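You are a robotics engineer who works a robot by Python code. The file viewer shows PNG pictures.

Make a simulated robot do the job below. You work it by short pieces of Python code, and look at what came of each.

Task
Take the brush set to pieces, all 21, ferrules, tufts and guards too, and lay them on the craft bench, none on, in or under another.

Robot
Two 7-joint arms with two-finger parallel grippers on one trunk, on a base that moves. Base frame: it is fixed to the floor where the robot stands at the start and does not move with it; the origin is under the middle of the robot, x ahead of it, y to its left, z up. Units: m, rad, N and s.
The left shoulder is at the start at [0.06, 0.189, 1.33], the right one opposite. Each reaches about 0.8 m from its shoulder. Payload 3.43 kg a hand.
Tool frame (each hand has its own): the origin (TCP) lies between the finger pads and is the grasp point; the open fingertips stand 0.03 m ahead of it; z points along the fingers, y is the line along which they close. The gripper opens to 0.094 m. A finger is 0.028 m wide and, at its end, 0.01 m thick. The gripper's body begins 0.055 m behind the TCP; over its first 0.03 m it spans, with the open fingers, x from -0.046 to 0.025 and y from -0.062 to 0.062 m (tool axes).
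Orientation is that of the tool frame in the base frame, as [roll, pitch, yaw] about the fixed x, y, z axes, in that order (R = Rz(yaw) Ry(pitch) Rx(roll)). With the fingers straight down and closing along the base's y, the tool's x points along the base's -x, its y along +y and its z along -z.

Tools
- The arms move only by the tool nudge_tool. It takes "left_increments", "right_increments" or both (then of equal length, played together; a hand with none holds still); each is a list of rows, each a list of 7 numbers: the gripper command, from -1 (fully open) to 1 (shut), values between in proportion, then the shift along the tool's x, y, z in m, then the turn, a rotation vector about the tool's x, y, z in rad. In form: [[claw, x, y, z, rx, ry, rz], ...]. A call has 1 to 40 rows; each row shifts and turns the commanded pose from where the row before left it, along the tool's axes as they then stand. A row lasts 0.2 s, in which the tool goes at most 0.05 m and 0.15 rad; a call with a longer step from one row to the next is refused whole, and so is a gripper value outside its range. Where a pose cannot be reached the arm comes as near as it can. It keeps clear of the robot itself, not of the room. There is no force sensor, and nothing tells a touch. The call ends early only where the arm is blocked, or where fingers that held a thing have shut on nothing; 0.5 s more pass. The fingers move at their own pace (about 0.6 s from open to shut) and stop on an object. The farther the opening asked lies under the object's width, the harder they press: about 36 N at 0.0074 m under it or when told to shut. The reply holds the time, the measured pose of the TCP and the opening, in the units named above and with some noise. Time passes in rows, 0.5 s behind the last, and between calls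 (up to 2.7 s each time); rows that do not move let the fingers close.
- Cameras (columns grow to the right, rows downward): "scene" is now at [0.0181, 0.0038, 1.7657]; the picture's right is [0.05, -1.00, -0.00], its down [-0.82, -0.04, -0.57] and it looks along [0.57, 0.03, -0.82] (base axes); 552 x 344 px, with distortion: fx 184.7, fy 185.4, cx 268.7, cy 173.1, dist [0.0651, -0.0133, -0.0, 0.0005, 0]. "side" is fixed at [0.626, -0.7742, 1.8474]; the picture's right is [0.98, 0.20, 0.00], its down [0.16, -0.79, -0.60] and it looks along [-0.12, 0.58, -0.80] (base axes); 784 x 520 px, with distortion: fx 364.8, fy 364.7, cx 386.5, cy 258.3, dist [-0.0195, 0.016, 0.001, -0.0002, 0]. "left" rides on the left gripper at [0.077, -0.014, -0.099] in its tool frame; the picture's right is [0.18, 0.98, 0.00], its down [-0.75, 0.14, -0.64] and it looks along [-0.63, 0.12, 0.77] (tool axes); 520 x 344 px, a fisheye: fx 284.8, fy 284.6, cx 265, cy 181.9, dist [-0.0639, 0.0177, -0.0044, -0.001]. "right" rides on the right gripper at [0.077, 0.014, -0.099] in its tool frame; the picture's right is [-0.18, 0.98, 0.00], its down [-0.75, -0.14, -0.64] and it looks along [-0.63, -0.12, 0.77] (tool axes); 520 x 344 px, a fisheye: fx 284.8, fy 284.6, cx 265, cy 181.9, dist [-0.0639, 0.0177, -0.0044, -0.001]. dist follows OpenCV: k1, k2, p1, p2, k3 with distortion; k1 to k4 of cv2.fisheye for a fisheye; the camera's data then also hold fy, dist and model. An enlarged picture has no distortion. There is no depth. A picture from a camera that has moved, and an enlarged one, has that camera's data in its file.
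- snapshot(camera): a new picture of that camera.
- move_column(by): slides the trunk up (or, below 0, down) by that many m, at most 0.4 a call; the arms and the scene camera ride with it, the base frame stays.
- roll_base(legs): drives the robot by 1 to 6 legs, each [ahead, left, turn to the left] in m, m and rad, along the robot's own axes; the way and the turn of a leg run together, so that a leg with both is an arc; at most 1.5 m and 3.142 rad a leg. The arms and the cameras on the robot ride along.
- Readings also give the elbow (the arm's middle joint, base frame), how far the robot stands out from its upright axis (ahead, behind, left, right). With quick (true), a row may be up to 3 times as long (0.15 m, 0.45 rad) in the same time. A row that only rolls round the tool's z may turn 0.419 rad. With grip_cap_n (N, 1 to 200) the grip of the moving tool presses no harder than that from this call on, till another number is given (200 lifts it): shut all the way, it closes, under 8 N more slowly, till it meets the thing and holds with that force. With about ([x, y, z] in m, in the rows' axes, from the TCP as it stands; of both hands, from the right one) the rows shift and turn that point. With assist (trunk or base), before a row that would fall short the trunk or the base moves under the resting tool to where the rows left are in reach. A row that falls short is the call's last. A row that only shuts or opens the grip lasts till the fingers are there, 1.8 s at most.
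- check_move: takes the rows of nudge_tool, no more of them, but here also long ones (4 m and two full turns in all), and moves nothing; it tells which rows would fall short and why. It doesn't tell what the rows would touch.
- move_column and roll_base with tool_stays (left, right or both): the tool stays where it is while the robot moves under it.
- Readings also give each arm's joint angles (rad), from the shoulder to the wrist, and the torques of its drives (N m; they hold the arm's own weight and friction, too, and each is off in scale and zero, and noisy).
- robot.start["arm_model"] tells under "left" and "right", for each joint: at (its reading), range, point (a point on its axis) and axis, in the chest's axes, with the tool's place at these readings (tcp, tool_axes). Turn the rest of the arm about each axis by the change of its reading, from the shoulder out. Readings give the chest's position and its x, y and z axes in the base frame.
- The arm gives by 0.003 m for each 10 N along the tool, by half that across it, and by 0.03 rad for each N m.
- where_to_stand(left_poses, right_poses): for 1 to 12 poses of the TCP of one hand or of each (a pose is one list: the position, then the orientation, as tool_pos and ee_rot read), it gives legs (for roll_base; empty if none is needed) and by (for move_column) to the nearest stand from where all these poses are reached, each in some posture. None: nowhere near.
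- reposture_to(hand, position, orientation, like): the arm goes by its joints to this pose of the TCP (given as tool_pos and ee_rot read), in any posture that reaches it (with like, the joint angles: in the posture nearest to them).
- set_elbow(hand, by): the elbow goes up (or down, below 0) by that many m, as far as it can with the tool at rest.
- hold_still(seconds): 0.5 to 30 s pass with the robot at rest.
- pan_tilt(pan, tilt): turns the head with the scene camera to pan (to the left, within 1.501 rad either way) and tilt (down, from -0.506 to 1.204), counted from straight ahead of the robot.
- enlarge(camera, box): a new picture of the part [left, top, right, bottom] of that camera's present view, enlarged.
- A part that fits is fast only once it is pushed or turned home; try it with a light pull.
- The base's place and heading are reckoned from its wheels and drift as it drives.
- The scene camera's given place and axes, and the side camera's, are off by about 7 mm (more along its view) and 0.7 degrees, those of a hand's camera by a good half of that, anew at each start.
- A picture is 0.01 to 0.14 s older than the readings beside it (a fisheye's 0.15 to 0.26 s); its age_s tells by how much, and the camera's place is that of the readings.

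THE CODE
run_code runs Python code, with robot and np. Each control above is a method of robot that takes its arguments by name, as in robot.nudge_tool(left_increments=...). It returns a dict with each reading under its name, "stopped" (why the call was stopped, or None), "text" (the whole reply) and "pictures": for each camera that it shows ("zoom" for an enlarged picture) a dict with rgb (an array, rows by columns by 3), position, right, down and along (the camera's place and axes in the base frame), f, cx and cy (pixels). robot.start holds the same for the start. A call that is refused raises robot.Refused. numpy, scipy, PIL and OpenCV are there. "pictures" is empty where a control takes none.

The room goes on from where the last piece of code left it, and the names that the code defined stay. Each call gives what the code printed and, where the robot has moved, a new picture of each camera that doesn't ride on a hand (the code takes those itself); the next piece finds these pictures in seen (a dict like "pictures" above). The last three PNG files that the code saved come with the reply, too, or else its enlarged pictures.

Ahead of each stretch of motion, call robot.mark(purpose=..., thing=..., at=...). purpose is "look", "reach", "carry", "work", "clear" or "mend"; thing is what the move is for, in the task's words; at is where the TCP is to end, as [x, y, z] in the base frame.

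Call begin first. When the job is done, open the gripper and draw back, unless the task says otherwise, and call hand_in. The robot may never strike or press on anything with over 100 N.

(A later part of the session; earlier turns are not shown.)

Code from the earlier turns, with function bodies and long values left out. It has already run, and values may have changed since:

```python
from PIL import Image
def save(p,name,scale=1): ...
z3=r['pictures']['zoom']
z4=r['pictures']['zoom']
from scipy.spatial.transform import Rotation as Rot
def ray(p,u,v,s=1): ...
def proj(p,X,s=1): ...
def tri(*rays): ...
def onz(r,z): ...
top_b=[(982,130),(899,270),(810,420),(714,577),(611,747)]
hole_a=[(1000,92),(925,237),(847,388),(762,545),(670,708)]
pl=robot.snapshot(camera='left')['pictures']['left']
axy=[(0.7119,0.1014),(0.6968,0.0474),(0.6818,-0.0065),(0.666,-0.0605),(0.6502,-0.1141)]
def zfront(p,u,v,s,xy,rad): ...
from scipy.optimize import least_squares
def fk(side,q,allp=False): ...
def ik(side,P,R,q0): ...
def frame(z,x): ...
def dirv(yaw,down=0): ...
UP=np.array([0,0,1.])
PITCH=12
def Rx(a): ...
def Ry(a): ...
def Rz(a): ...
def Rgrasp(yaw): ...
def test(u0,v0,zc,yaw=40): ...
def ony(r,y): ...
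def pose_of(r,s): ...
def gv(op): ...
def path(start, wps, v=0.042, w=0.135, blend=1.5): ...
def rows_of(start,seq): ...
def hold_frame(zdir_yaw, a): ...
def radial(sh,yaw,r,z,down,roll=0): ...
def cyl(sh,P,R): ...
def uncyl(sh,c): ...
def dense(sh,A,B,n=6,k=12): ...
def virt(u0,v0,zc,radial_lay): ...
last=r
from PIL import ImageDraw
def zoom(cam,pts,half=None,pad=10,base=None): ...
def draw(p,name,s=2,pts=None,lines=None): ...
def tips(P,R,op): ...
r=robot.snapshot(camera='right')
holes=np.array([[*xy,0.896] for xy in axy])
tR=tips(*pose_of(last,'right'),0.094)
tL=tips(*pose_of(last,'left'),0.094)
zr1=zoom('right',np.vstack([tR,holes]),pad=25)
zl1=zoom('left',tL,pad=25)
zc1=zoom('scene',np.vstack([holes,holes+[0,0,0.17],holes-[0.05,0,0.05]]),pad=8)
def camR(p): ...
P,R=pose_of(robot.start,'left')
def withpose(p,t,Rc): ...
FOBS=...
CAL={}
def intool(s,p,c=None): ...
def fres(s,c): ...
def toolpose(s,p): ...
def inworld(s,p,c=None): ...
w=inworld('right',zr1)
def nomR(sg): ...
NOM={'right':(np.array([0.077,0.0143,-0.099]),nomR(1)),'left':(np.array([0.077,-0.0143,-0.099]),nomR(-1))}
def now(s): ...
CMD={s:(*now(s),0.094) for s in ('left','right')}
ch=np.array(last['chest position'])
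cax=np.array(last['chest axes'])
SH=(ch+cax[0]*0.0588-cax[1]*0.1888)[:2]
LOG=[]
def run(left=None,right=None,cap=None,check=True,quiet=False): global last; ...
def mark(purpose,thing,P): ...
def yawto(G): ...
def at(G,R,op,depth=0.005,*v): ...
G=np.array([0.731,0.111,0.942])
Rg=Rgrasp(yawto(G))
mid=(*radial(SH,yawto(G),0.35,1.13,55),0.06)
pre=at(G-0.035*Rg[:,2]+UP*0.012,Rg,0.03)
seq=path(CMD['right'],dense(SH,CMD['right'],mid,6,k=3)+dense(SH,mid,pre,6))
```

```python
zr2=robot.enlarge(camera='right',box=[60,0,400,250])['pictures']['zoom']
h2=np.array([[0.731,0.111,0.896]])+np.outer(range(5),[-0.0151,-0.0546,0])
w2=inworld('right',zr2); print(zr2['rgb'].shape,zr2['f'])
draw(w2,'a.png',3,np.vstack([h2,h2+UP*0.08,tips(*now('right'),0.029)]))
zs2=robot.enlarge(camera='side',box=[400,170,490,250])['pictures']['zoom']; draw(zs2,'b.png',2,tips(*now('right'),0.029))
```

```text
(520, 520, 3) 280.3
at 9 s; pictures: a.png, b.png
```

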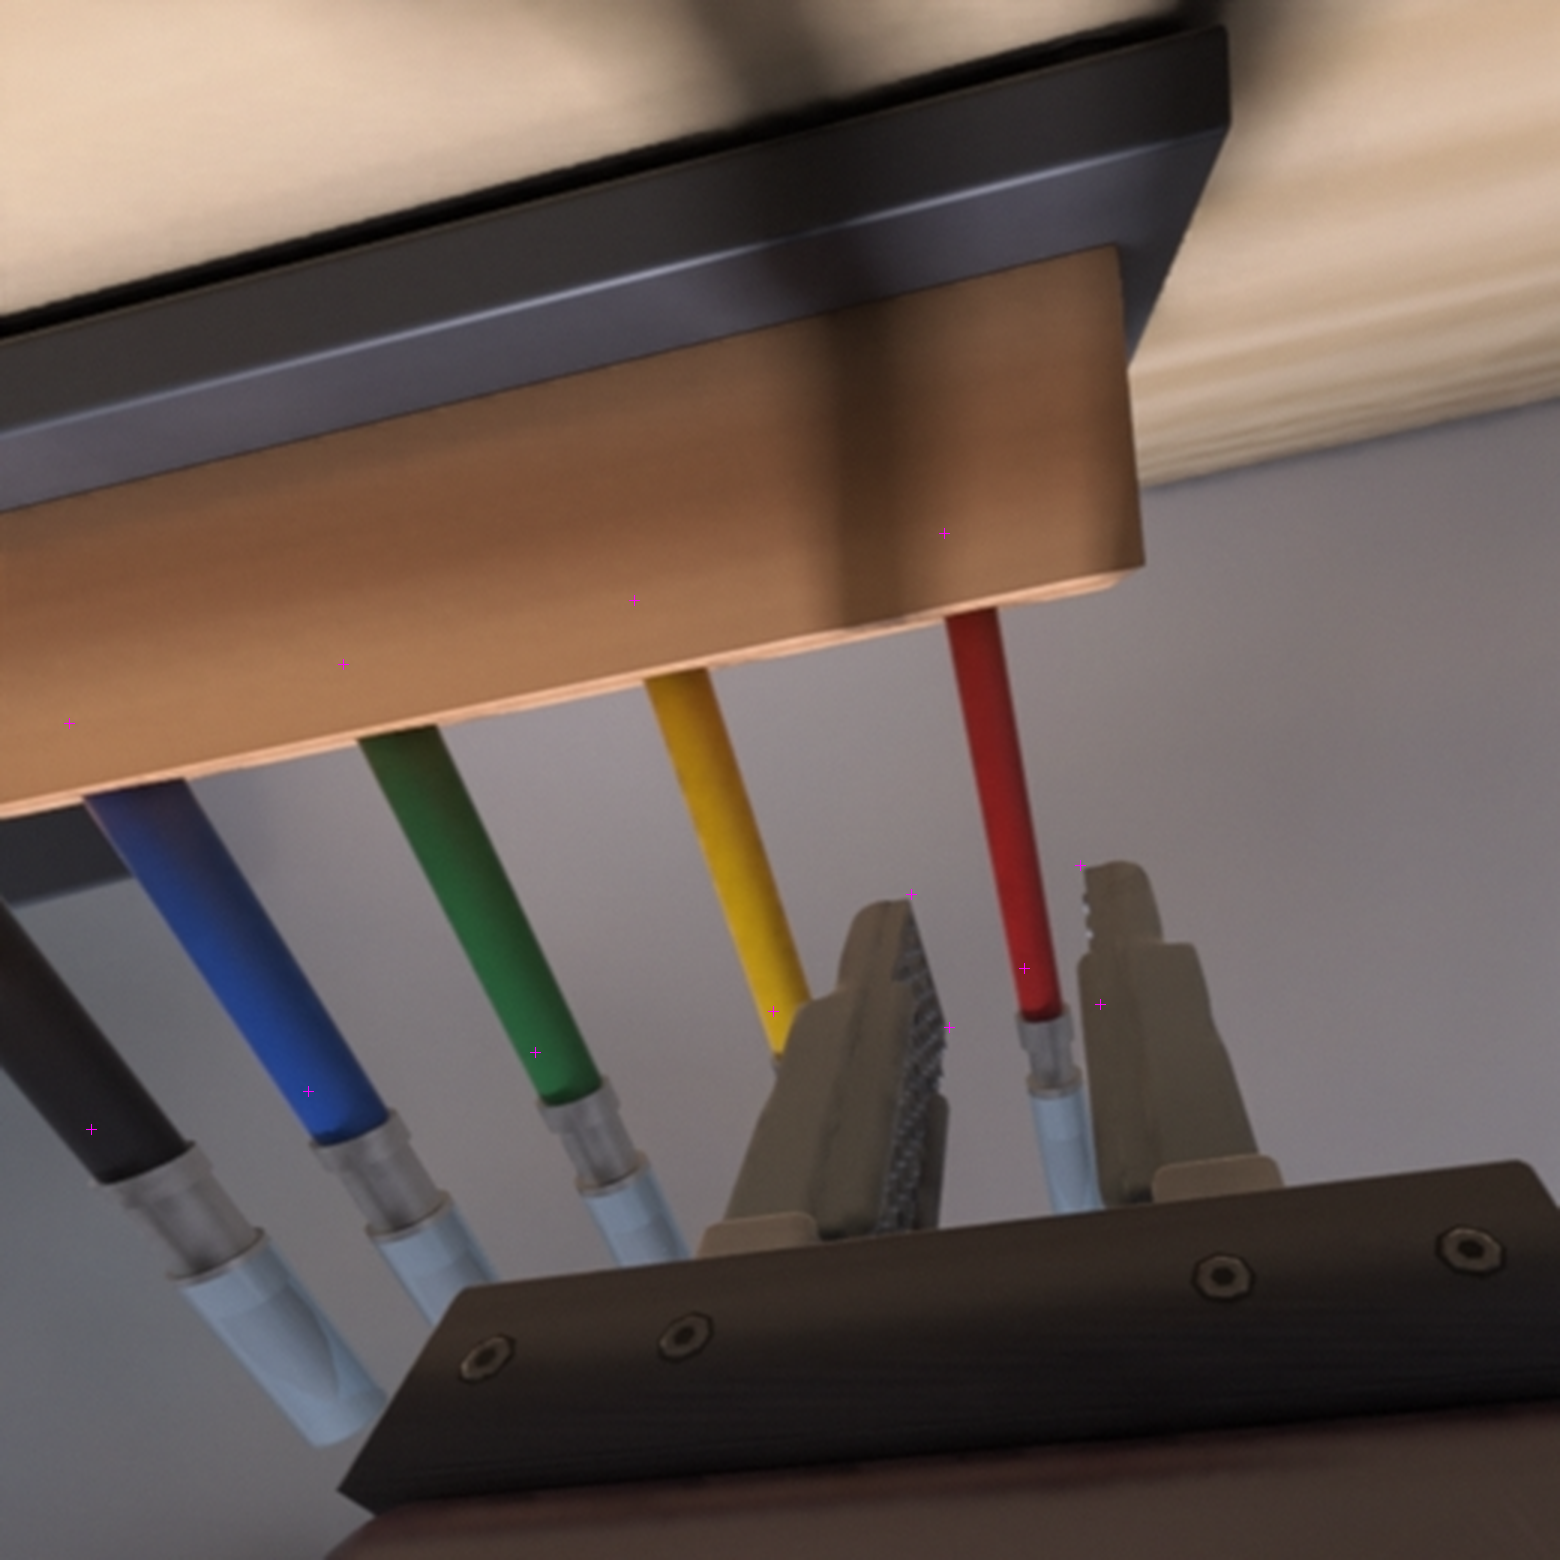

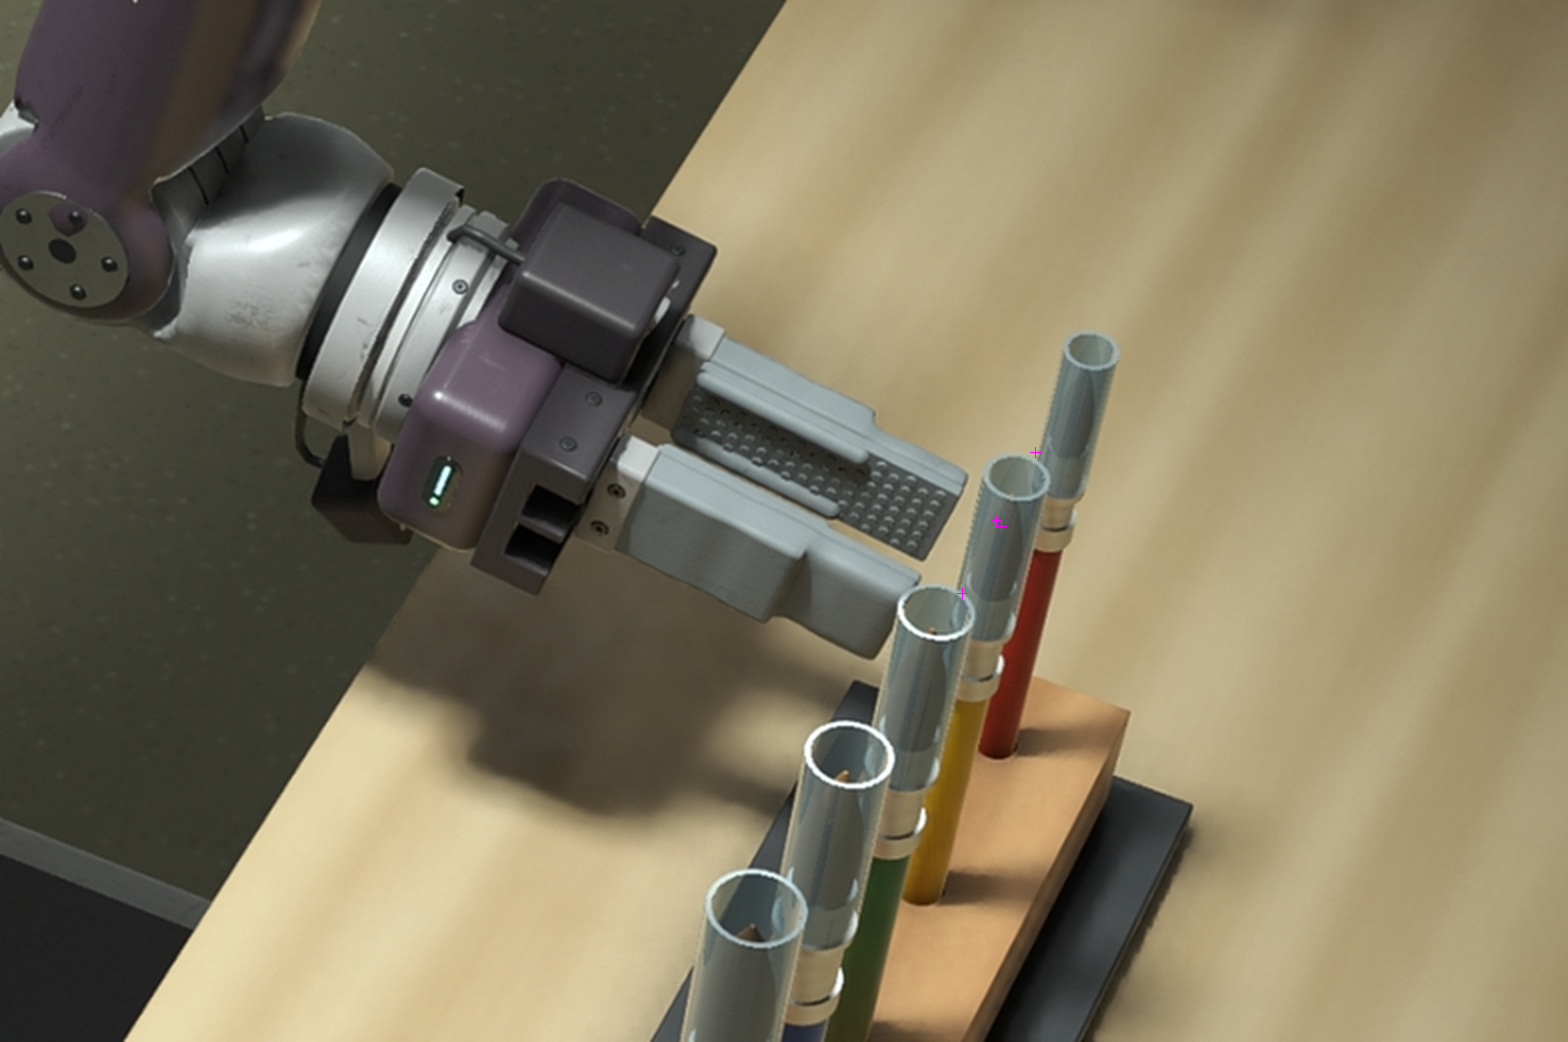

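```python
keys=['x','y','z','phi','s','b','e','h','pw','pe','pt','f','t0','dt']
m0=np.array([0.728,0.113,0.906,-15.5,0.056,0.028,0.028,0.034,0.05,0.035,0.008,0.08,0.143,0.0075])
def spt(m,what,i=0):
    d=dict(zip(keys,m)); L={'hole':(0,-i*d['s'],0),'top':(0,-i*d['s'],d['t0']+i*d['dt']),'fer':(0,-i*d['s'],d['f']),
    'btfl':(-d['b'],d['e'],0),'bbfl':(-d['b'],d['e'],-d['h']),'btfr':(-d['b'],-4*d['s']-d['e'],0),'btbl':(d['b'],d['e'],0),'btbr':(d['b'],-4*d['s']-d['e'],0),'bbfr':(-d['b'],-4*d['s']-d['e'],-d['h']),
    'ptfl':(-d['pw'],d['pe'],-d['h']),'pbfl':(-d['pw'],d['pe'],-d['h']-d['pt']),'ptfr':(-d['pw'],-4*d['s']-d['pe'],-d['h']),'ptbr':(d['pw'],-4*d['s']-d['pe'],-d['h']),'ptbl':(d['pw'],d['pe'],-d['h'])}[what]
    return m[:3]+Rz(d['phi'])@np.array(L)
OBS=[(zr1,3,[('hole',0,917,845),('hole',1,752,869),('hole',2,593,894),('top',0,918,1141),('top',1,705,1188),('top',2,493,1235),('btfl',0,994,757),('bbfl',0,988,708),('btfr',0,175,884),('btbl',0,1012,901),('ptfl',0,1003,640),('ptfr',0,158,780)]),
(zr2,3,[('btfl',0,1145,566),('bbfl',0,1115,245),('ptfl',0,1231,127),('pbfl',0,1226,27),('hole',0,971,606),('hole',1,676,668),('hole',2,397,728),('hole',3,133,783),('fer',0,1042,1012),('fer',2,572,1091),('fer',3,351,1128),('fer',4,144,1164)])]
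SOBS=[(z4,2,[('top',i,*top_b[i]) for i in range(5)]),(z3,2,[('hole',i,*hole_a[i]) for i in range(5)]+[('btfr',0,517,751),('btbr',0,735,841),('btbl',0,1132,61),('bbfr',0,506,831),('ptbr',0,783,990),('ptfr',0,405,829),('ptbl',0,1194,154),('ptfl',0,857,29)])]
Pn,Rn=now('right')
SF=[(zs2,2,Pn+Rn@[-0.0135,0.0147,0.0295],(961,489)),(zs2,2,Pn+Rn@[0.0135,0.0147,0.0295],(926,562))]
def sidecal(p,c=None):
    c=SC if c is None else c
    return withpose(p,p['position']+c[:3],Rot.from_rotvec(c[3:6]).as_matrix()@camR(p))
def res(x):
    c=x[:7]; m=x[7:21]; sc=x[21:]; out=[]
    for p,s_,ob in OBS:
        w=inworld('right',p,c); out.append(((proj(w,[spt(m,a,i) for a,i,_,_ in ob],s_)-[o[2:] for o in ob])/2).ravel())
    for p,s_,ob in SOBS:
        out.append(((proj(sidecal(p,sc),[spt(m,a,i) for a,i,_,_ in ob],s_)-[o[2:] for o in ob])/2).ravel())
    for p,s_,X,uv in SF: out.append(((proj(sidecal(p,sc),X,s_)-uv)/2).ravel())
    return np.r_[np.concatenate(out),fres('right',c),sc[:3]/0.03,sc[3:]/0.02]
sol=least_squares(res,np.r_[CAL['right'],m0,np.zeros(6)],x_scale='jac')
print(sol.x[:7],dict(zip(keys,sol.x[7:21].round(4))),sol.x[21:]); print((sol.fun*2).round(1))
print('sd',np.sqrt(np.diag(np.linalg.inv(sol.jac.T@sol.jac)))[:11])
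```

```text
[ 0.0003  0.0009 -0.0022  0.0048 -0.0155 -0.0056  0.0137] {'x': np.float64(0.7295), 'y': np.float64(0.1134), 'z': np.float64(0.9081), 'phi': np.float64(-15.5329), 's': np.float64(0.0552), 'b': np.float64(0.0273), 'e': np.float64(0.0273), 'h': np.float64(0.0353), 'pw': np.float64(0.049), 'pe': np.float64(0.0369), 'pt': np.float64(0.0072), 'f': np.float64(0.0787), 't0': np.float64(0.1394), 'dt': np.float64(0.007)} [ 0.026   0.0218 -0.0137  0.0063  0.0008  0.0088]
[ 1.2  0.6  2.4  0.9  1.7 -0.5  0.8  0.7  1.7 -0.6  2.5 -2.2 -4.9  3.1 -2.9 -0.9 -0.3  1.5 -0.5  0.4  2.   1.6 -1.2 -0.1 -0.7 -1.1  0.5 -4.9 -0.4  2.8  0.6
 -0.  -1.1  2.5 -2.3  1.9 -2.7 -0.3 -2.6 -0.6 -0.5  1.   0.3 -0.2  2.5 -0.9  0.4 -2.2  2.6  0.7  1.1 -0.2  0.1 -1.8 -0.2 -0.2 -0.2 -0.3 -1.1  0.3 -2.2 -1.4
 -4.2 -2.  -3.2 -0.9  0.4  2.5  1.1  0.2 -1.8  0.4  1.2 -1.6 -0.2  2.   2.5 -0.8  2.1 -1.4  3.7 -1.6 -0.5 -1.1  0.1  7.2 -1.7  0.3  2.2  0.1  2.1 -1.9 -0.6
 -0.2 -0.2  1.5  0.1  0.5 -1.1  1.6 -5.2 -1.9  0.3  1.7  1.5 -0.9  0.6  0.1  0.9]
sd [0.0003 0.0002 0.0004 0.0011 0.0012 0.0009 0.0002 0.0003 0.0002 0.0003 0.1089]
at 9 s; pictures: none, as the robot has not moved
```

```python
CAL['right']=sol.x[:7]; M=sol.x[7:21]; SC=sol.x[21:]
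def sync(*ss):
    for s in ss: CMD[s]=(*now(s),CMD[s][2])
sync('right')
G=spt(M,'hole',0)+UP*0.043; Rg=Rgrasp(yawto(G)); g=at(G,Rg,0.03,0.0055)
mark('reach','red brush handle',g[0]); run(right=path(CMD['right'],[g],v=0.02))
def view(cam,X,half):
    b=robot.snapshot(camera=cam)['pictures'][cam]
    fix=(lambda p:inworld(cam,p)) if cam in('left','right') else (sidecal if cam=='side' else (lambda p:p))
    z=zoom(cam,np.atleast_2d(X),half=half,base=fix(b)); w=fix(z); w['raw']=z; return w
ax=[(spt(M,'hole',0),spt(M,'top',0))]
va=view('right',G,90); draw(va,'a.png',2,tips(*now('right'),0.029),ax)
vb=view('side',G,40); draw(vb,'b.png',2,tips(*now('right'),0.029),ax)
print([ (l[1][0]-l[2][0]) for l in LOG])
```

```text
right 4 rows t 10.0 pos [0.7063 0.1187 0.9559] err mm [ 0.2 -0.  -0.3] deg [ 0.04 -0.24  0.1 ] open 0.029 q [-0.042, 0.661, 1.318, 1.337, -0.003, -1.541, 0.0] tq [0.08, -11.52, -5.64, -0.44, -0.07, -0.97, 0.05]
[array([-0.0013, -0.0003, -0.0003]), array([-0.0003, -0.001 , -0.0019])]
at 10 s; pictures: scene, side, a.png, b.png
```

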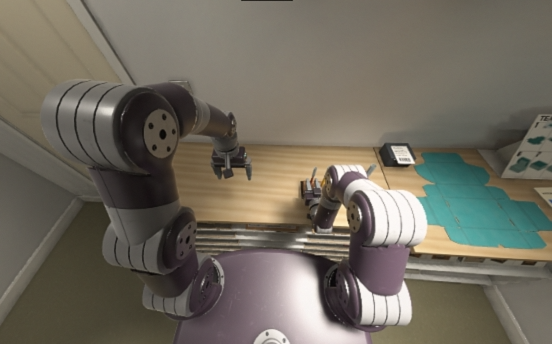

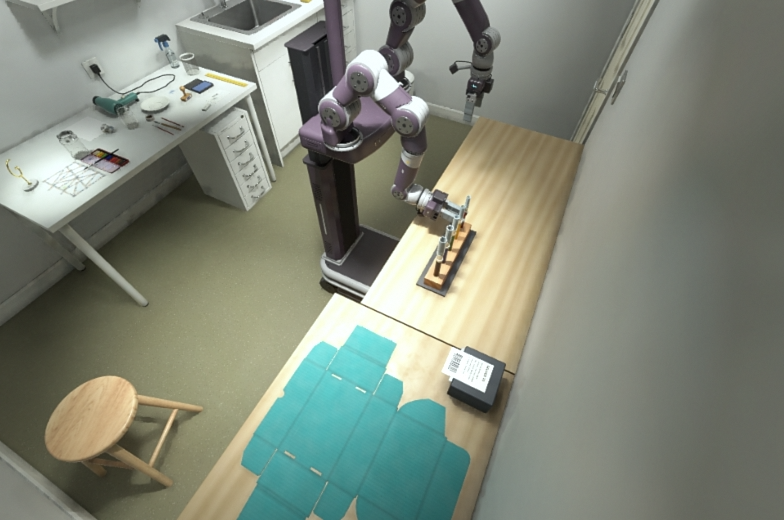

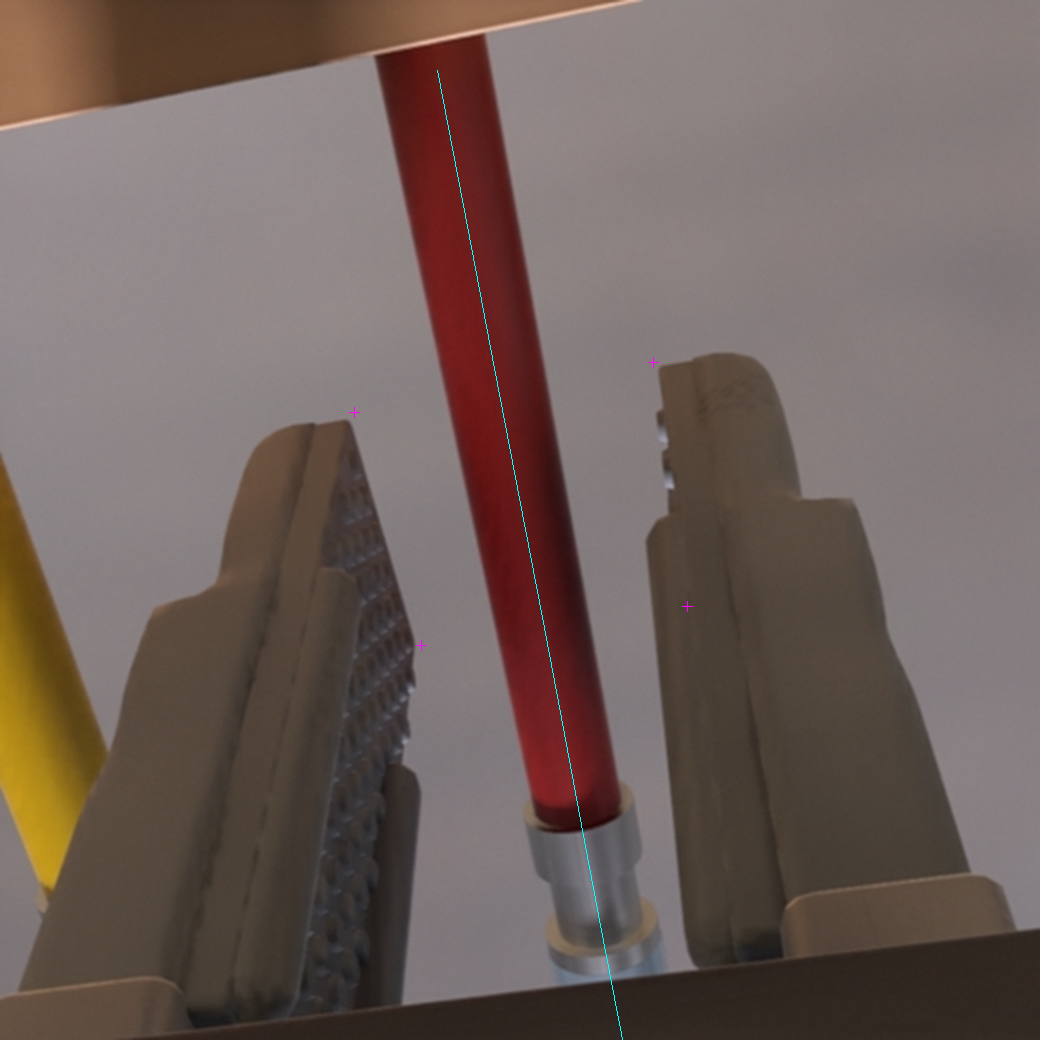

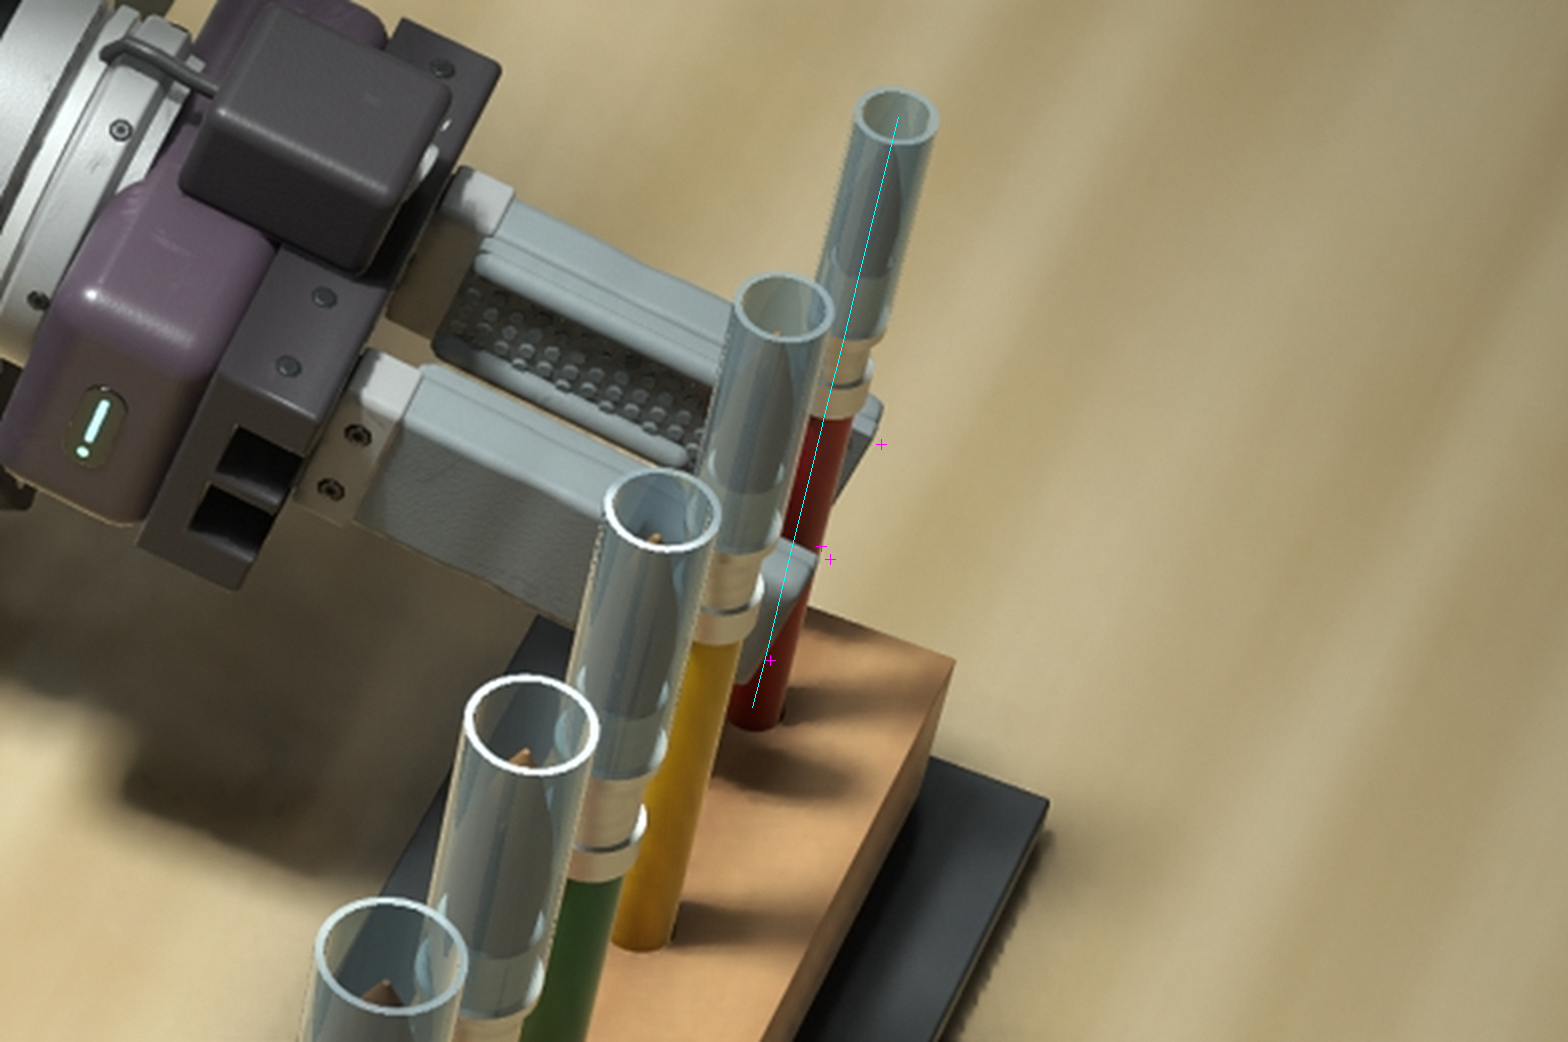

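```python
def H(P,R):
    T=np.eye(4); T[:3,:3]=R; T[:3,3]=P; return T
inv=np.linalg.inv
# dead-reckoned commanded pose, tied to the base frame by a fit over all (noisy) readings
r0={'right':(np.array([0.5628,0.1897,1.2172]),Rot.from_euler('xyz',[3.141,-0.002,2.875]).as_matrix()),'left':(np.array([0.701,0.446,1.1651]),Rot.from_euler('xyz',[3.141,-0.001,2.875]).as_matrix())}
d0=H(*toolpose('right',zr1)); d1=H(*LOG[0][3][:2]); d2=d1@inv(H(*LOG[0][2]))@H(*LOG[1][3][:2]); l0=H(*toolpose('left',zl1))
DR={'right':d2,'left':l0}
SAM={'right':[(d0,d0),(d0,H(*r0['right'])),(d1,H(*LOG[0][1])),(d1,H(*LOG[0][2])),(d2,H(*LOG[1][1])),(d2,H(*LOG[1][2]))],
     'left':[(l0,l0),(l0,H(*r0['left'])),(l0,H(*now('left'))),(l0,H(*pose_of(last,'left')))]}
def fitT(s):
    A=np.array([a for a,b in SAM[s][-40:]]); B=np.array([b for a,b in SAM[s][-40:]])
    ca=A[:,:3,3].mean(0); cb=B[:,:3,3].mean(0)
    K=(B[:,:3,3]-cb).T@(A[:,:3,3]-ca)/0.001**2+sum(b[:3,:3]@a[:3,:3].T for a,b in zip(A,B))/(2*0.003**2)
    u,_,vt=np.linalg.svd(K); R=u@vt; return H(cb-R@ca,R)
def est(s):
    T=fitT(s)@DR[s]; CMD[s]=(T[:3,3].copy(),T[:3,:3].copy(),CMD[s][2]); return CMD[s][:2]
def run(left=None,right=None,cap=None,check=True,quiet=False):
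    global last
    seq={s:q for s,q in (('left',left),('right',right)) if q}
    n=max(len(q) for q in seq.values()); kw={}
    for s,q in seq.items(): kw[s+'_increments']=rows_of(CMD[s],q+[q[-1]]*(n-len(q)))
    if check:
        t=robot.check_move(**kw)['text']
        if 'every row' not in t: raise RuntimeError('not moved: '+t)
    if cap: kw['grip_cap_n']=cap
    last=robot.nudge_tool(**kw)
    if last['stopped']: raise RuntimeError(last['text'])
    for s in ('left','right'):
        if s in seq: DR[s]=DR[s]@inv(H(*CMD[s][:2]))@H(*seq[s][-1][:2]); CMD[s]=seq[s][-1]
        a=pose_of(last,s); b=now(s); e=(a[0]+b[0])/2-CMD[s][0]
        if not quiet and s in seq: print(s,n,'rows t',last['time'],'pos',CMD[s][0],'err mm',(e*1000).round(1),'deg',np.degrees(Rot.from_matrix(a[1]@CMD[s][1].T).as_rotvec()).round(1),'open',last[s+'_opening'],'q',np.round(last[s+'_joint angles'],2),'tq',last[s+'_joint torques'])
        if np.linalg.norm(e)<0.004: SAM[s]+=[(DR[s],H(*a)),(DR[s],H(*b))]; est(s)
        else: print('!! large error',s,e)
    return last
def view(cam,X,half):
    b=robot.snapshot(camera=cam)['pictures'][cam]
    def fix(p):
        if cam in('left','right'):
            P,R=CMD[cam][:2]; q=intool(cam,p); return withpose(p,P+R@q['position'],R@camR(q))
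        return sidecal(p) if cam=='side' else dict(p)
    z=zoom(cam,np.atleast_2d(X),half=half,base=fix(b)); w=fix(z); w['raw']=z; w['DR']={k:v.copy() for k,v in DR.items()}; return w
print(est('right')[0]-g[0]); est('left')
P,R,_=CMD['right']; P=P+dirv(yawto(G))*0.001
mark('reach','red brush handle',P); run(right=[(P,R,0.02),(P,R,0.0)])
P,R,_=CMD['right']
mark('work','red brush, out of the stand',P+UP*0.01); run(right=path(CMD['right'],[(P+UP*0.01,R,0)],v=0.005,blend=1))
va=view('right',G,170); draw(va,'a.png',2,tips(*CMD['right'][:2],0.009),ax)
vb=view('side',G,40); draw(vb,'b.png',1.5,[spt(M,'ptbl'),spt(M,'btbl')],ax)
```

```text
[ 0.     -0.0006 -0.0009]
right 2 rows t 10.7 pos [0.7071 0.1179 0.9552] err mm [ 0.4  0.7 -0.4] deg [-0.2  0.1  0.4] open 0.0089 q [-0.04  0.66  1.31  1.34 -0.   -1.53 -0.  ] tq [-0.09, -11.05, -5.82, -0.81, -0.01, -1.02, 0.07]
right 4 rows t 11.9 pos [0.7072 0.1181 0.9651] err mm [-0.1  0.1  0.5] deg [-0.2  0.   0.2] open 0.0089 q [-0.04  0.61  1.32  1.38 -0.   -1.53 -0.  ] tq [0.22, -11.11, -5.96, -0.63, -0.09, -1.13, 0.09]
at 12 s; pictures: scene, side, a.png, b.png
```

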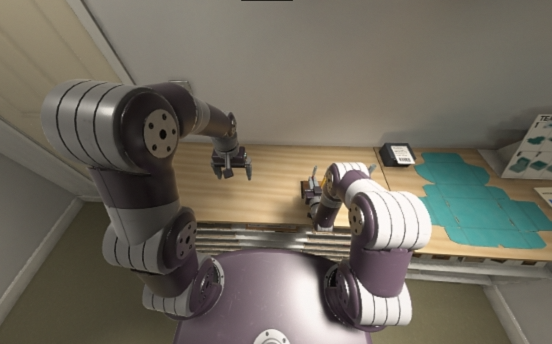

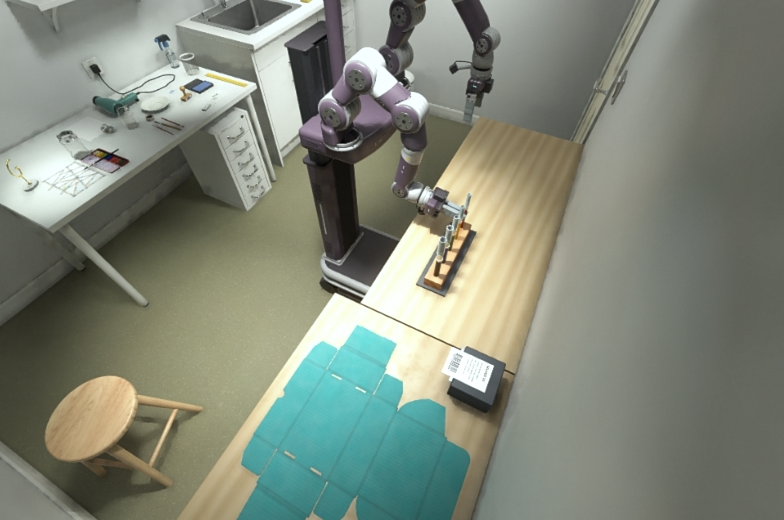

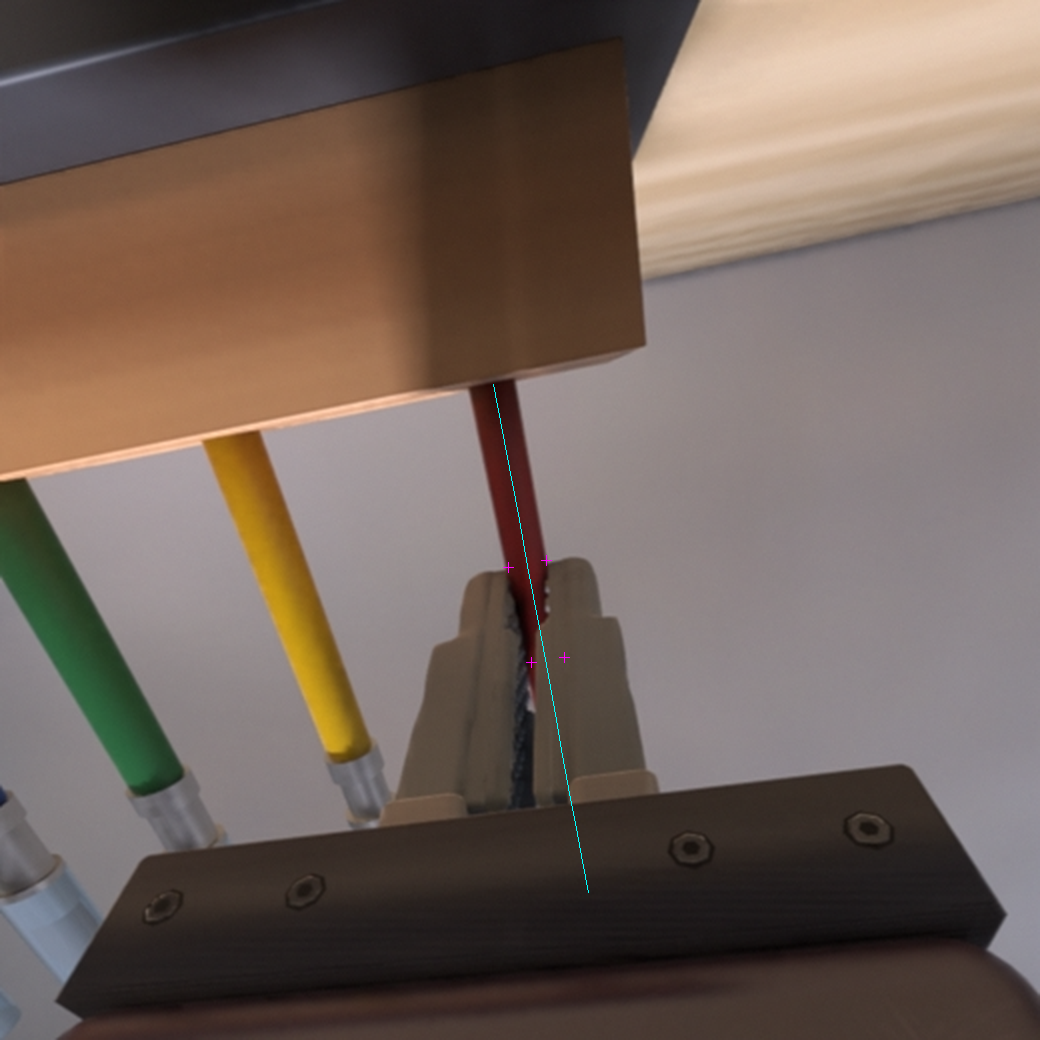

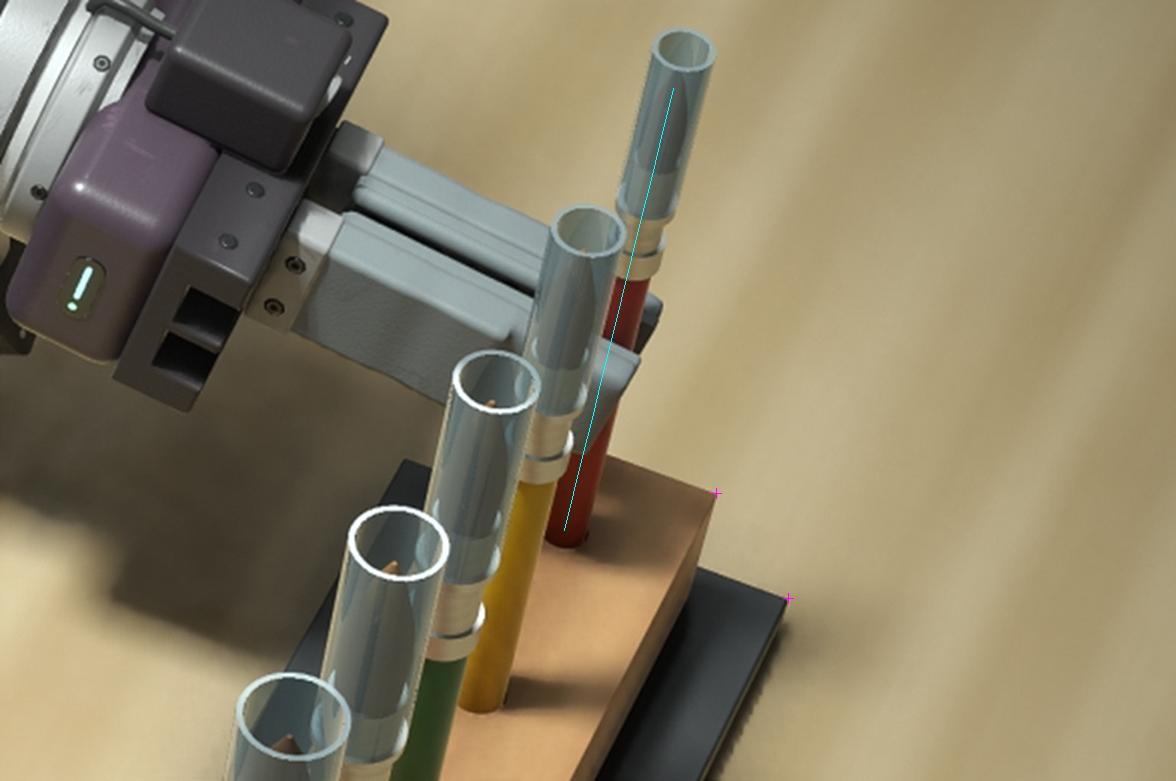

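```python
PHI=M[3]; U=dirv(PHI); V=dirv(PHI+90); ZB=0.864
def B(u,v,h=0): return np.array([M[0],M[1],ZB+h])+U*(u-0.658)+V*(v-0.291)
W=B(0.66,0.47,0.115); A=dirv(yawto(W)+90+PITCH); Rw=hold_frame(dirv(yawto(W)+PITCH),A); Rp=frame(-UP,A); N=np.cross(A,UP)
work=at(W,Rw,0.0,0.005)
P,R,_=CMD['right']; up=(P+UP*0.047,R,0.0,0.025)
rs=path(CMD['right'],[up]+dense(SH,up,work,6),blend=1.0)
hov=at(W+A*0.082+UP*0.035,Rp,0.035,0.005)
ls=path(CMD['left'],[hov],v=0.03)
ls=[CMD['left']]*(len(rs)+1-len(ls))+ls
mark('carry','red brush',work[0]); run(right=rs,left=ls)
axl=[(W-A*0.08,W+A*0.1)]; tk=np.array([W+A*s for s in (0,0.035,0.055,0.065,0.096)])
va=view('left',W+A*0.05,110); draw(va,'a.png',2,np.vstack([tk,tips(*CMD['left'][:2],0.035),tips(*CMD['right'][:2],0.009)]),axl)
vb=view('side',W+A*0.04,45); draw(vb,'b.png',1.5,np.vstack([tk,tips(*CMD['left'][:2],0.035)]),axl)
vc=view('scene',W+A*0.04,40); draw(vc,'c.png',2,np.vstack([tk,tips(*CMD['left'][:2],0.035)]),axl)
```

```text
left 17 rows t 16.4 pos [0.7504 0.3621 1.039 ] err mm [-1.   1.1  0.1] deg [0.2 0.2 0.2] open 0.0343 q [-0.28  0.7   0.05  1.82 -0.    0.57 -0.66] tq [-0.37, -13.3, -8.6, -3.19, -0.01, 0.03, 0.02]
right 17 rows t 16.4 pos [0.7546 0.2816 0.979 ] err mm [-0.2  0.2 -0.2] deg [0.2 0.2 0.1] open 0.0089 q [-0.42  0.77  1.26  1.17  0.   -1.63 -1.57] tq [-0.1, -12.09, -6.24, -1.36, 0.0, -1.11, 0.01]
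at 16 s; pictures: scene, side, a.png, b.png, c.png
```

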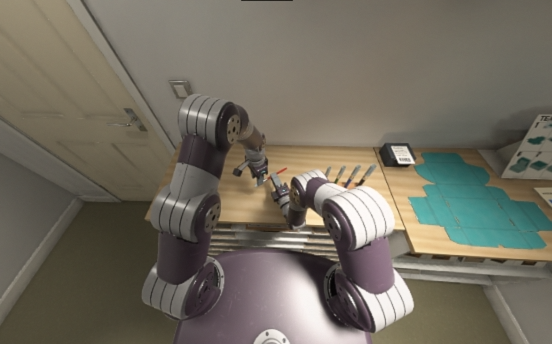

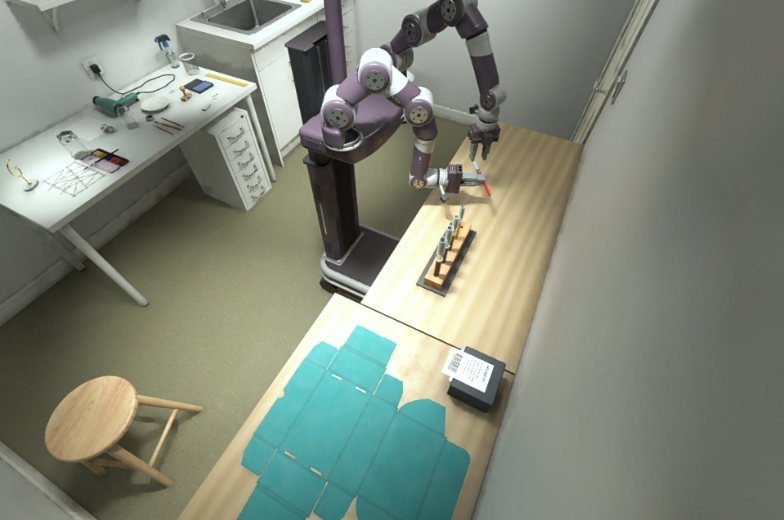

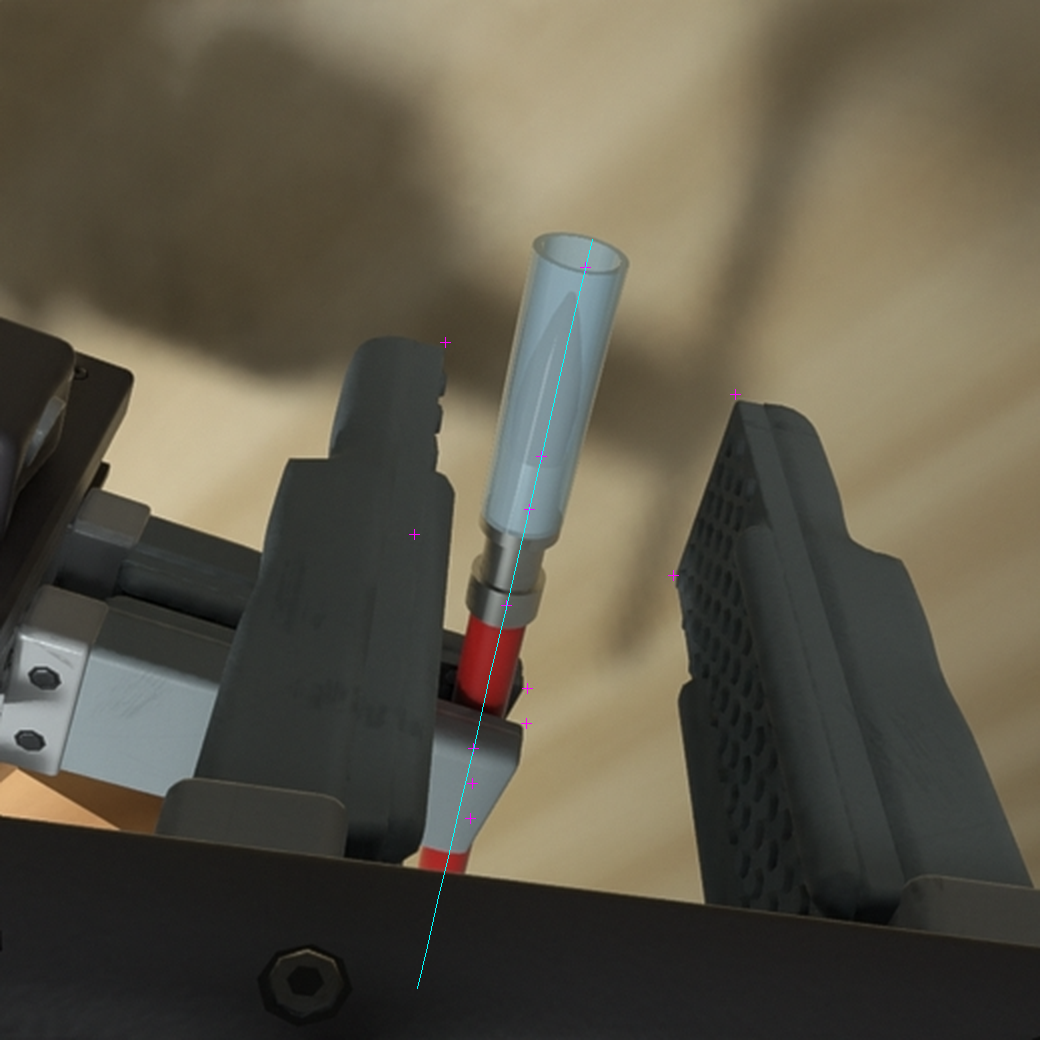

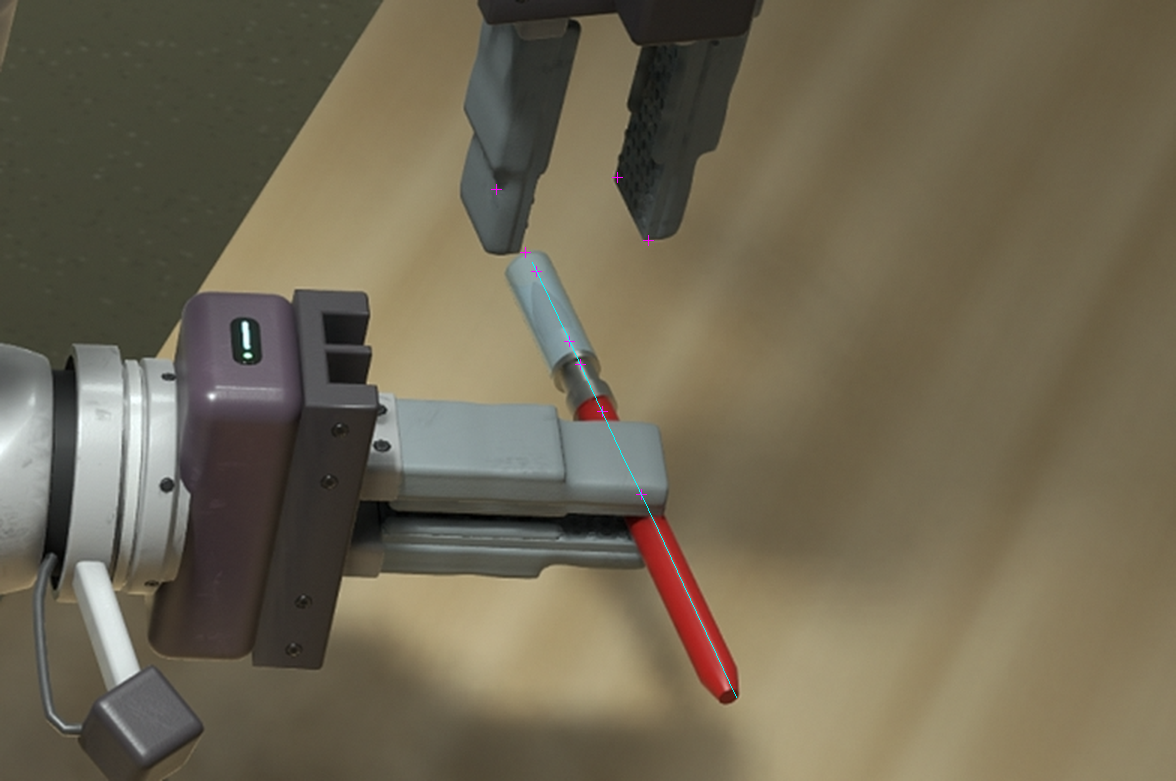

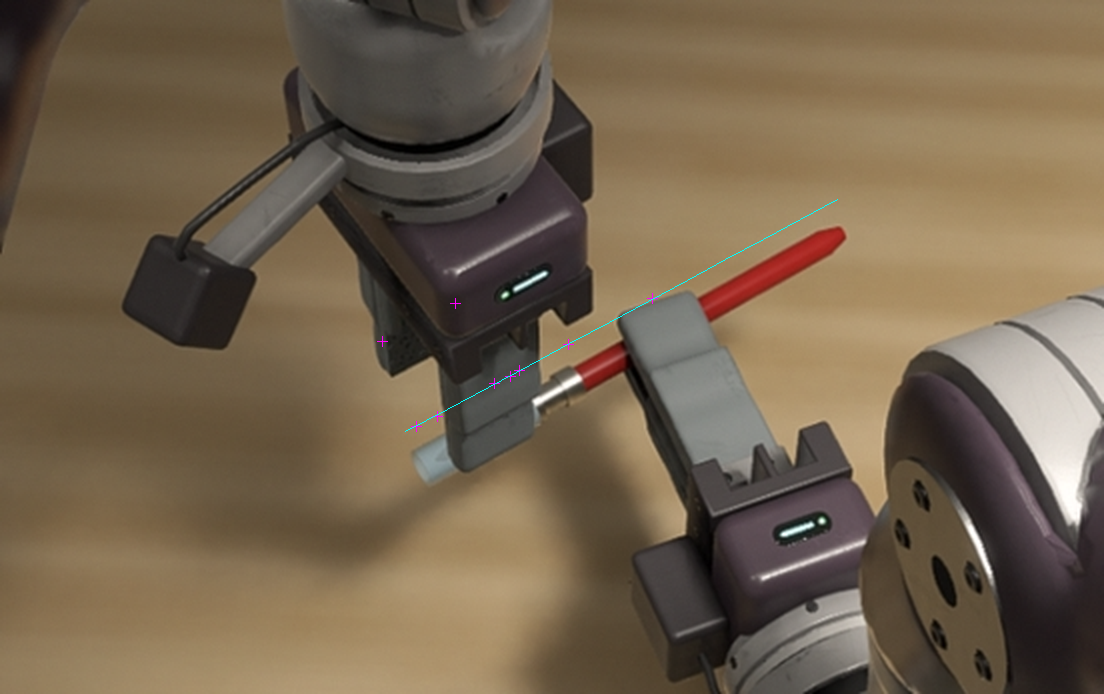

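```python
def sn(v,u_,v_,s=2):
    X=onz(ray(v,u_,v_,s),W[2])-W; return np.array([X@A,X@N])
print(sn(va,581,253),sn(va,571,292),sn(va,505,603))
g=at(W+A*0.084-N*0.0006,Rp,0.026,0.005)
mark('reach','red brush guard',g[0]); run(left=path(CMD['left'],[g],v=0.02,blend=1)+[(g[0],g[1],0.0)],cap=22)
vb=view('side',W+A*0.04,40); draw(vb,'b.png',1.2,tk,axl)
P,R,_=CMD['left']; e=(P+A*0.048,R,0.0,0.015)
mark('work','red brush guard',e[0]); run(left=path(CMD['left'],[(P+A*0.015,R,0.0,0.005),e],blend=1))
print(last['right_opening'])
va=view('left',W+A*0.10,110); draw(va,'a.png',2,tk,axl)
vc=view('scene',W+A*0.06,40); draw(vc,'c.png',2)
```

```text
[ 0.0978 -0.001 ] [ 0.0921 -0.0012] [ 0.0356 -0.0004]
left 4 rows t 18.1 pos [0.7491 0.3637 1.004 ] err mm [-1.5  1.6  0.7] deg [0.1 0.1 0.2] open 0.0128 q [-0.28  0.76  0.09  1.8  -0.01  0.49 -0.66] tq [-0.05, -13.33, -8.76, -3.17, -0.04, 0.06, 0.01]
left 7 rows t 20.1 pos [0.7319 0.409  1.0041] err mm [-0.1  0.6  0.8] deg [0.1 0.1 0.1] open 0.0129 q [-0.2   0.67  0.14  1.94 -0.    0.39 -0.74] tq [-0.43, -12.08, -8.19, -2.9, -0.02, 0.09, 0.01]
0.0089
at 20 s; pictures: scene, side, b.png, a.png, c.png
```

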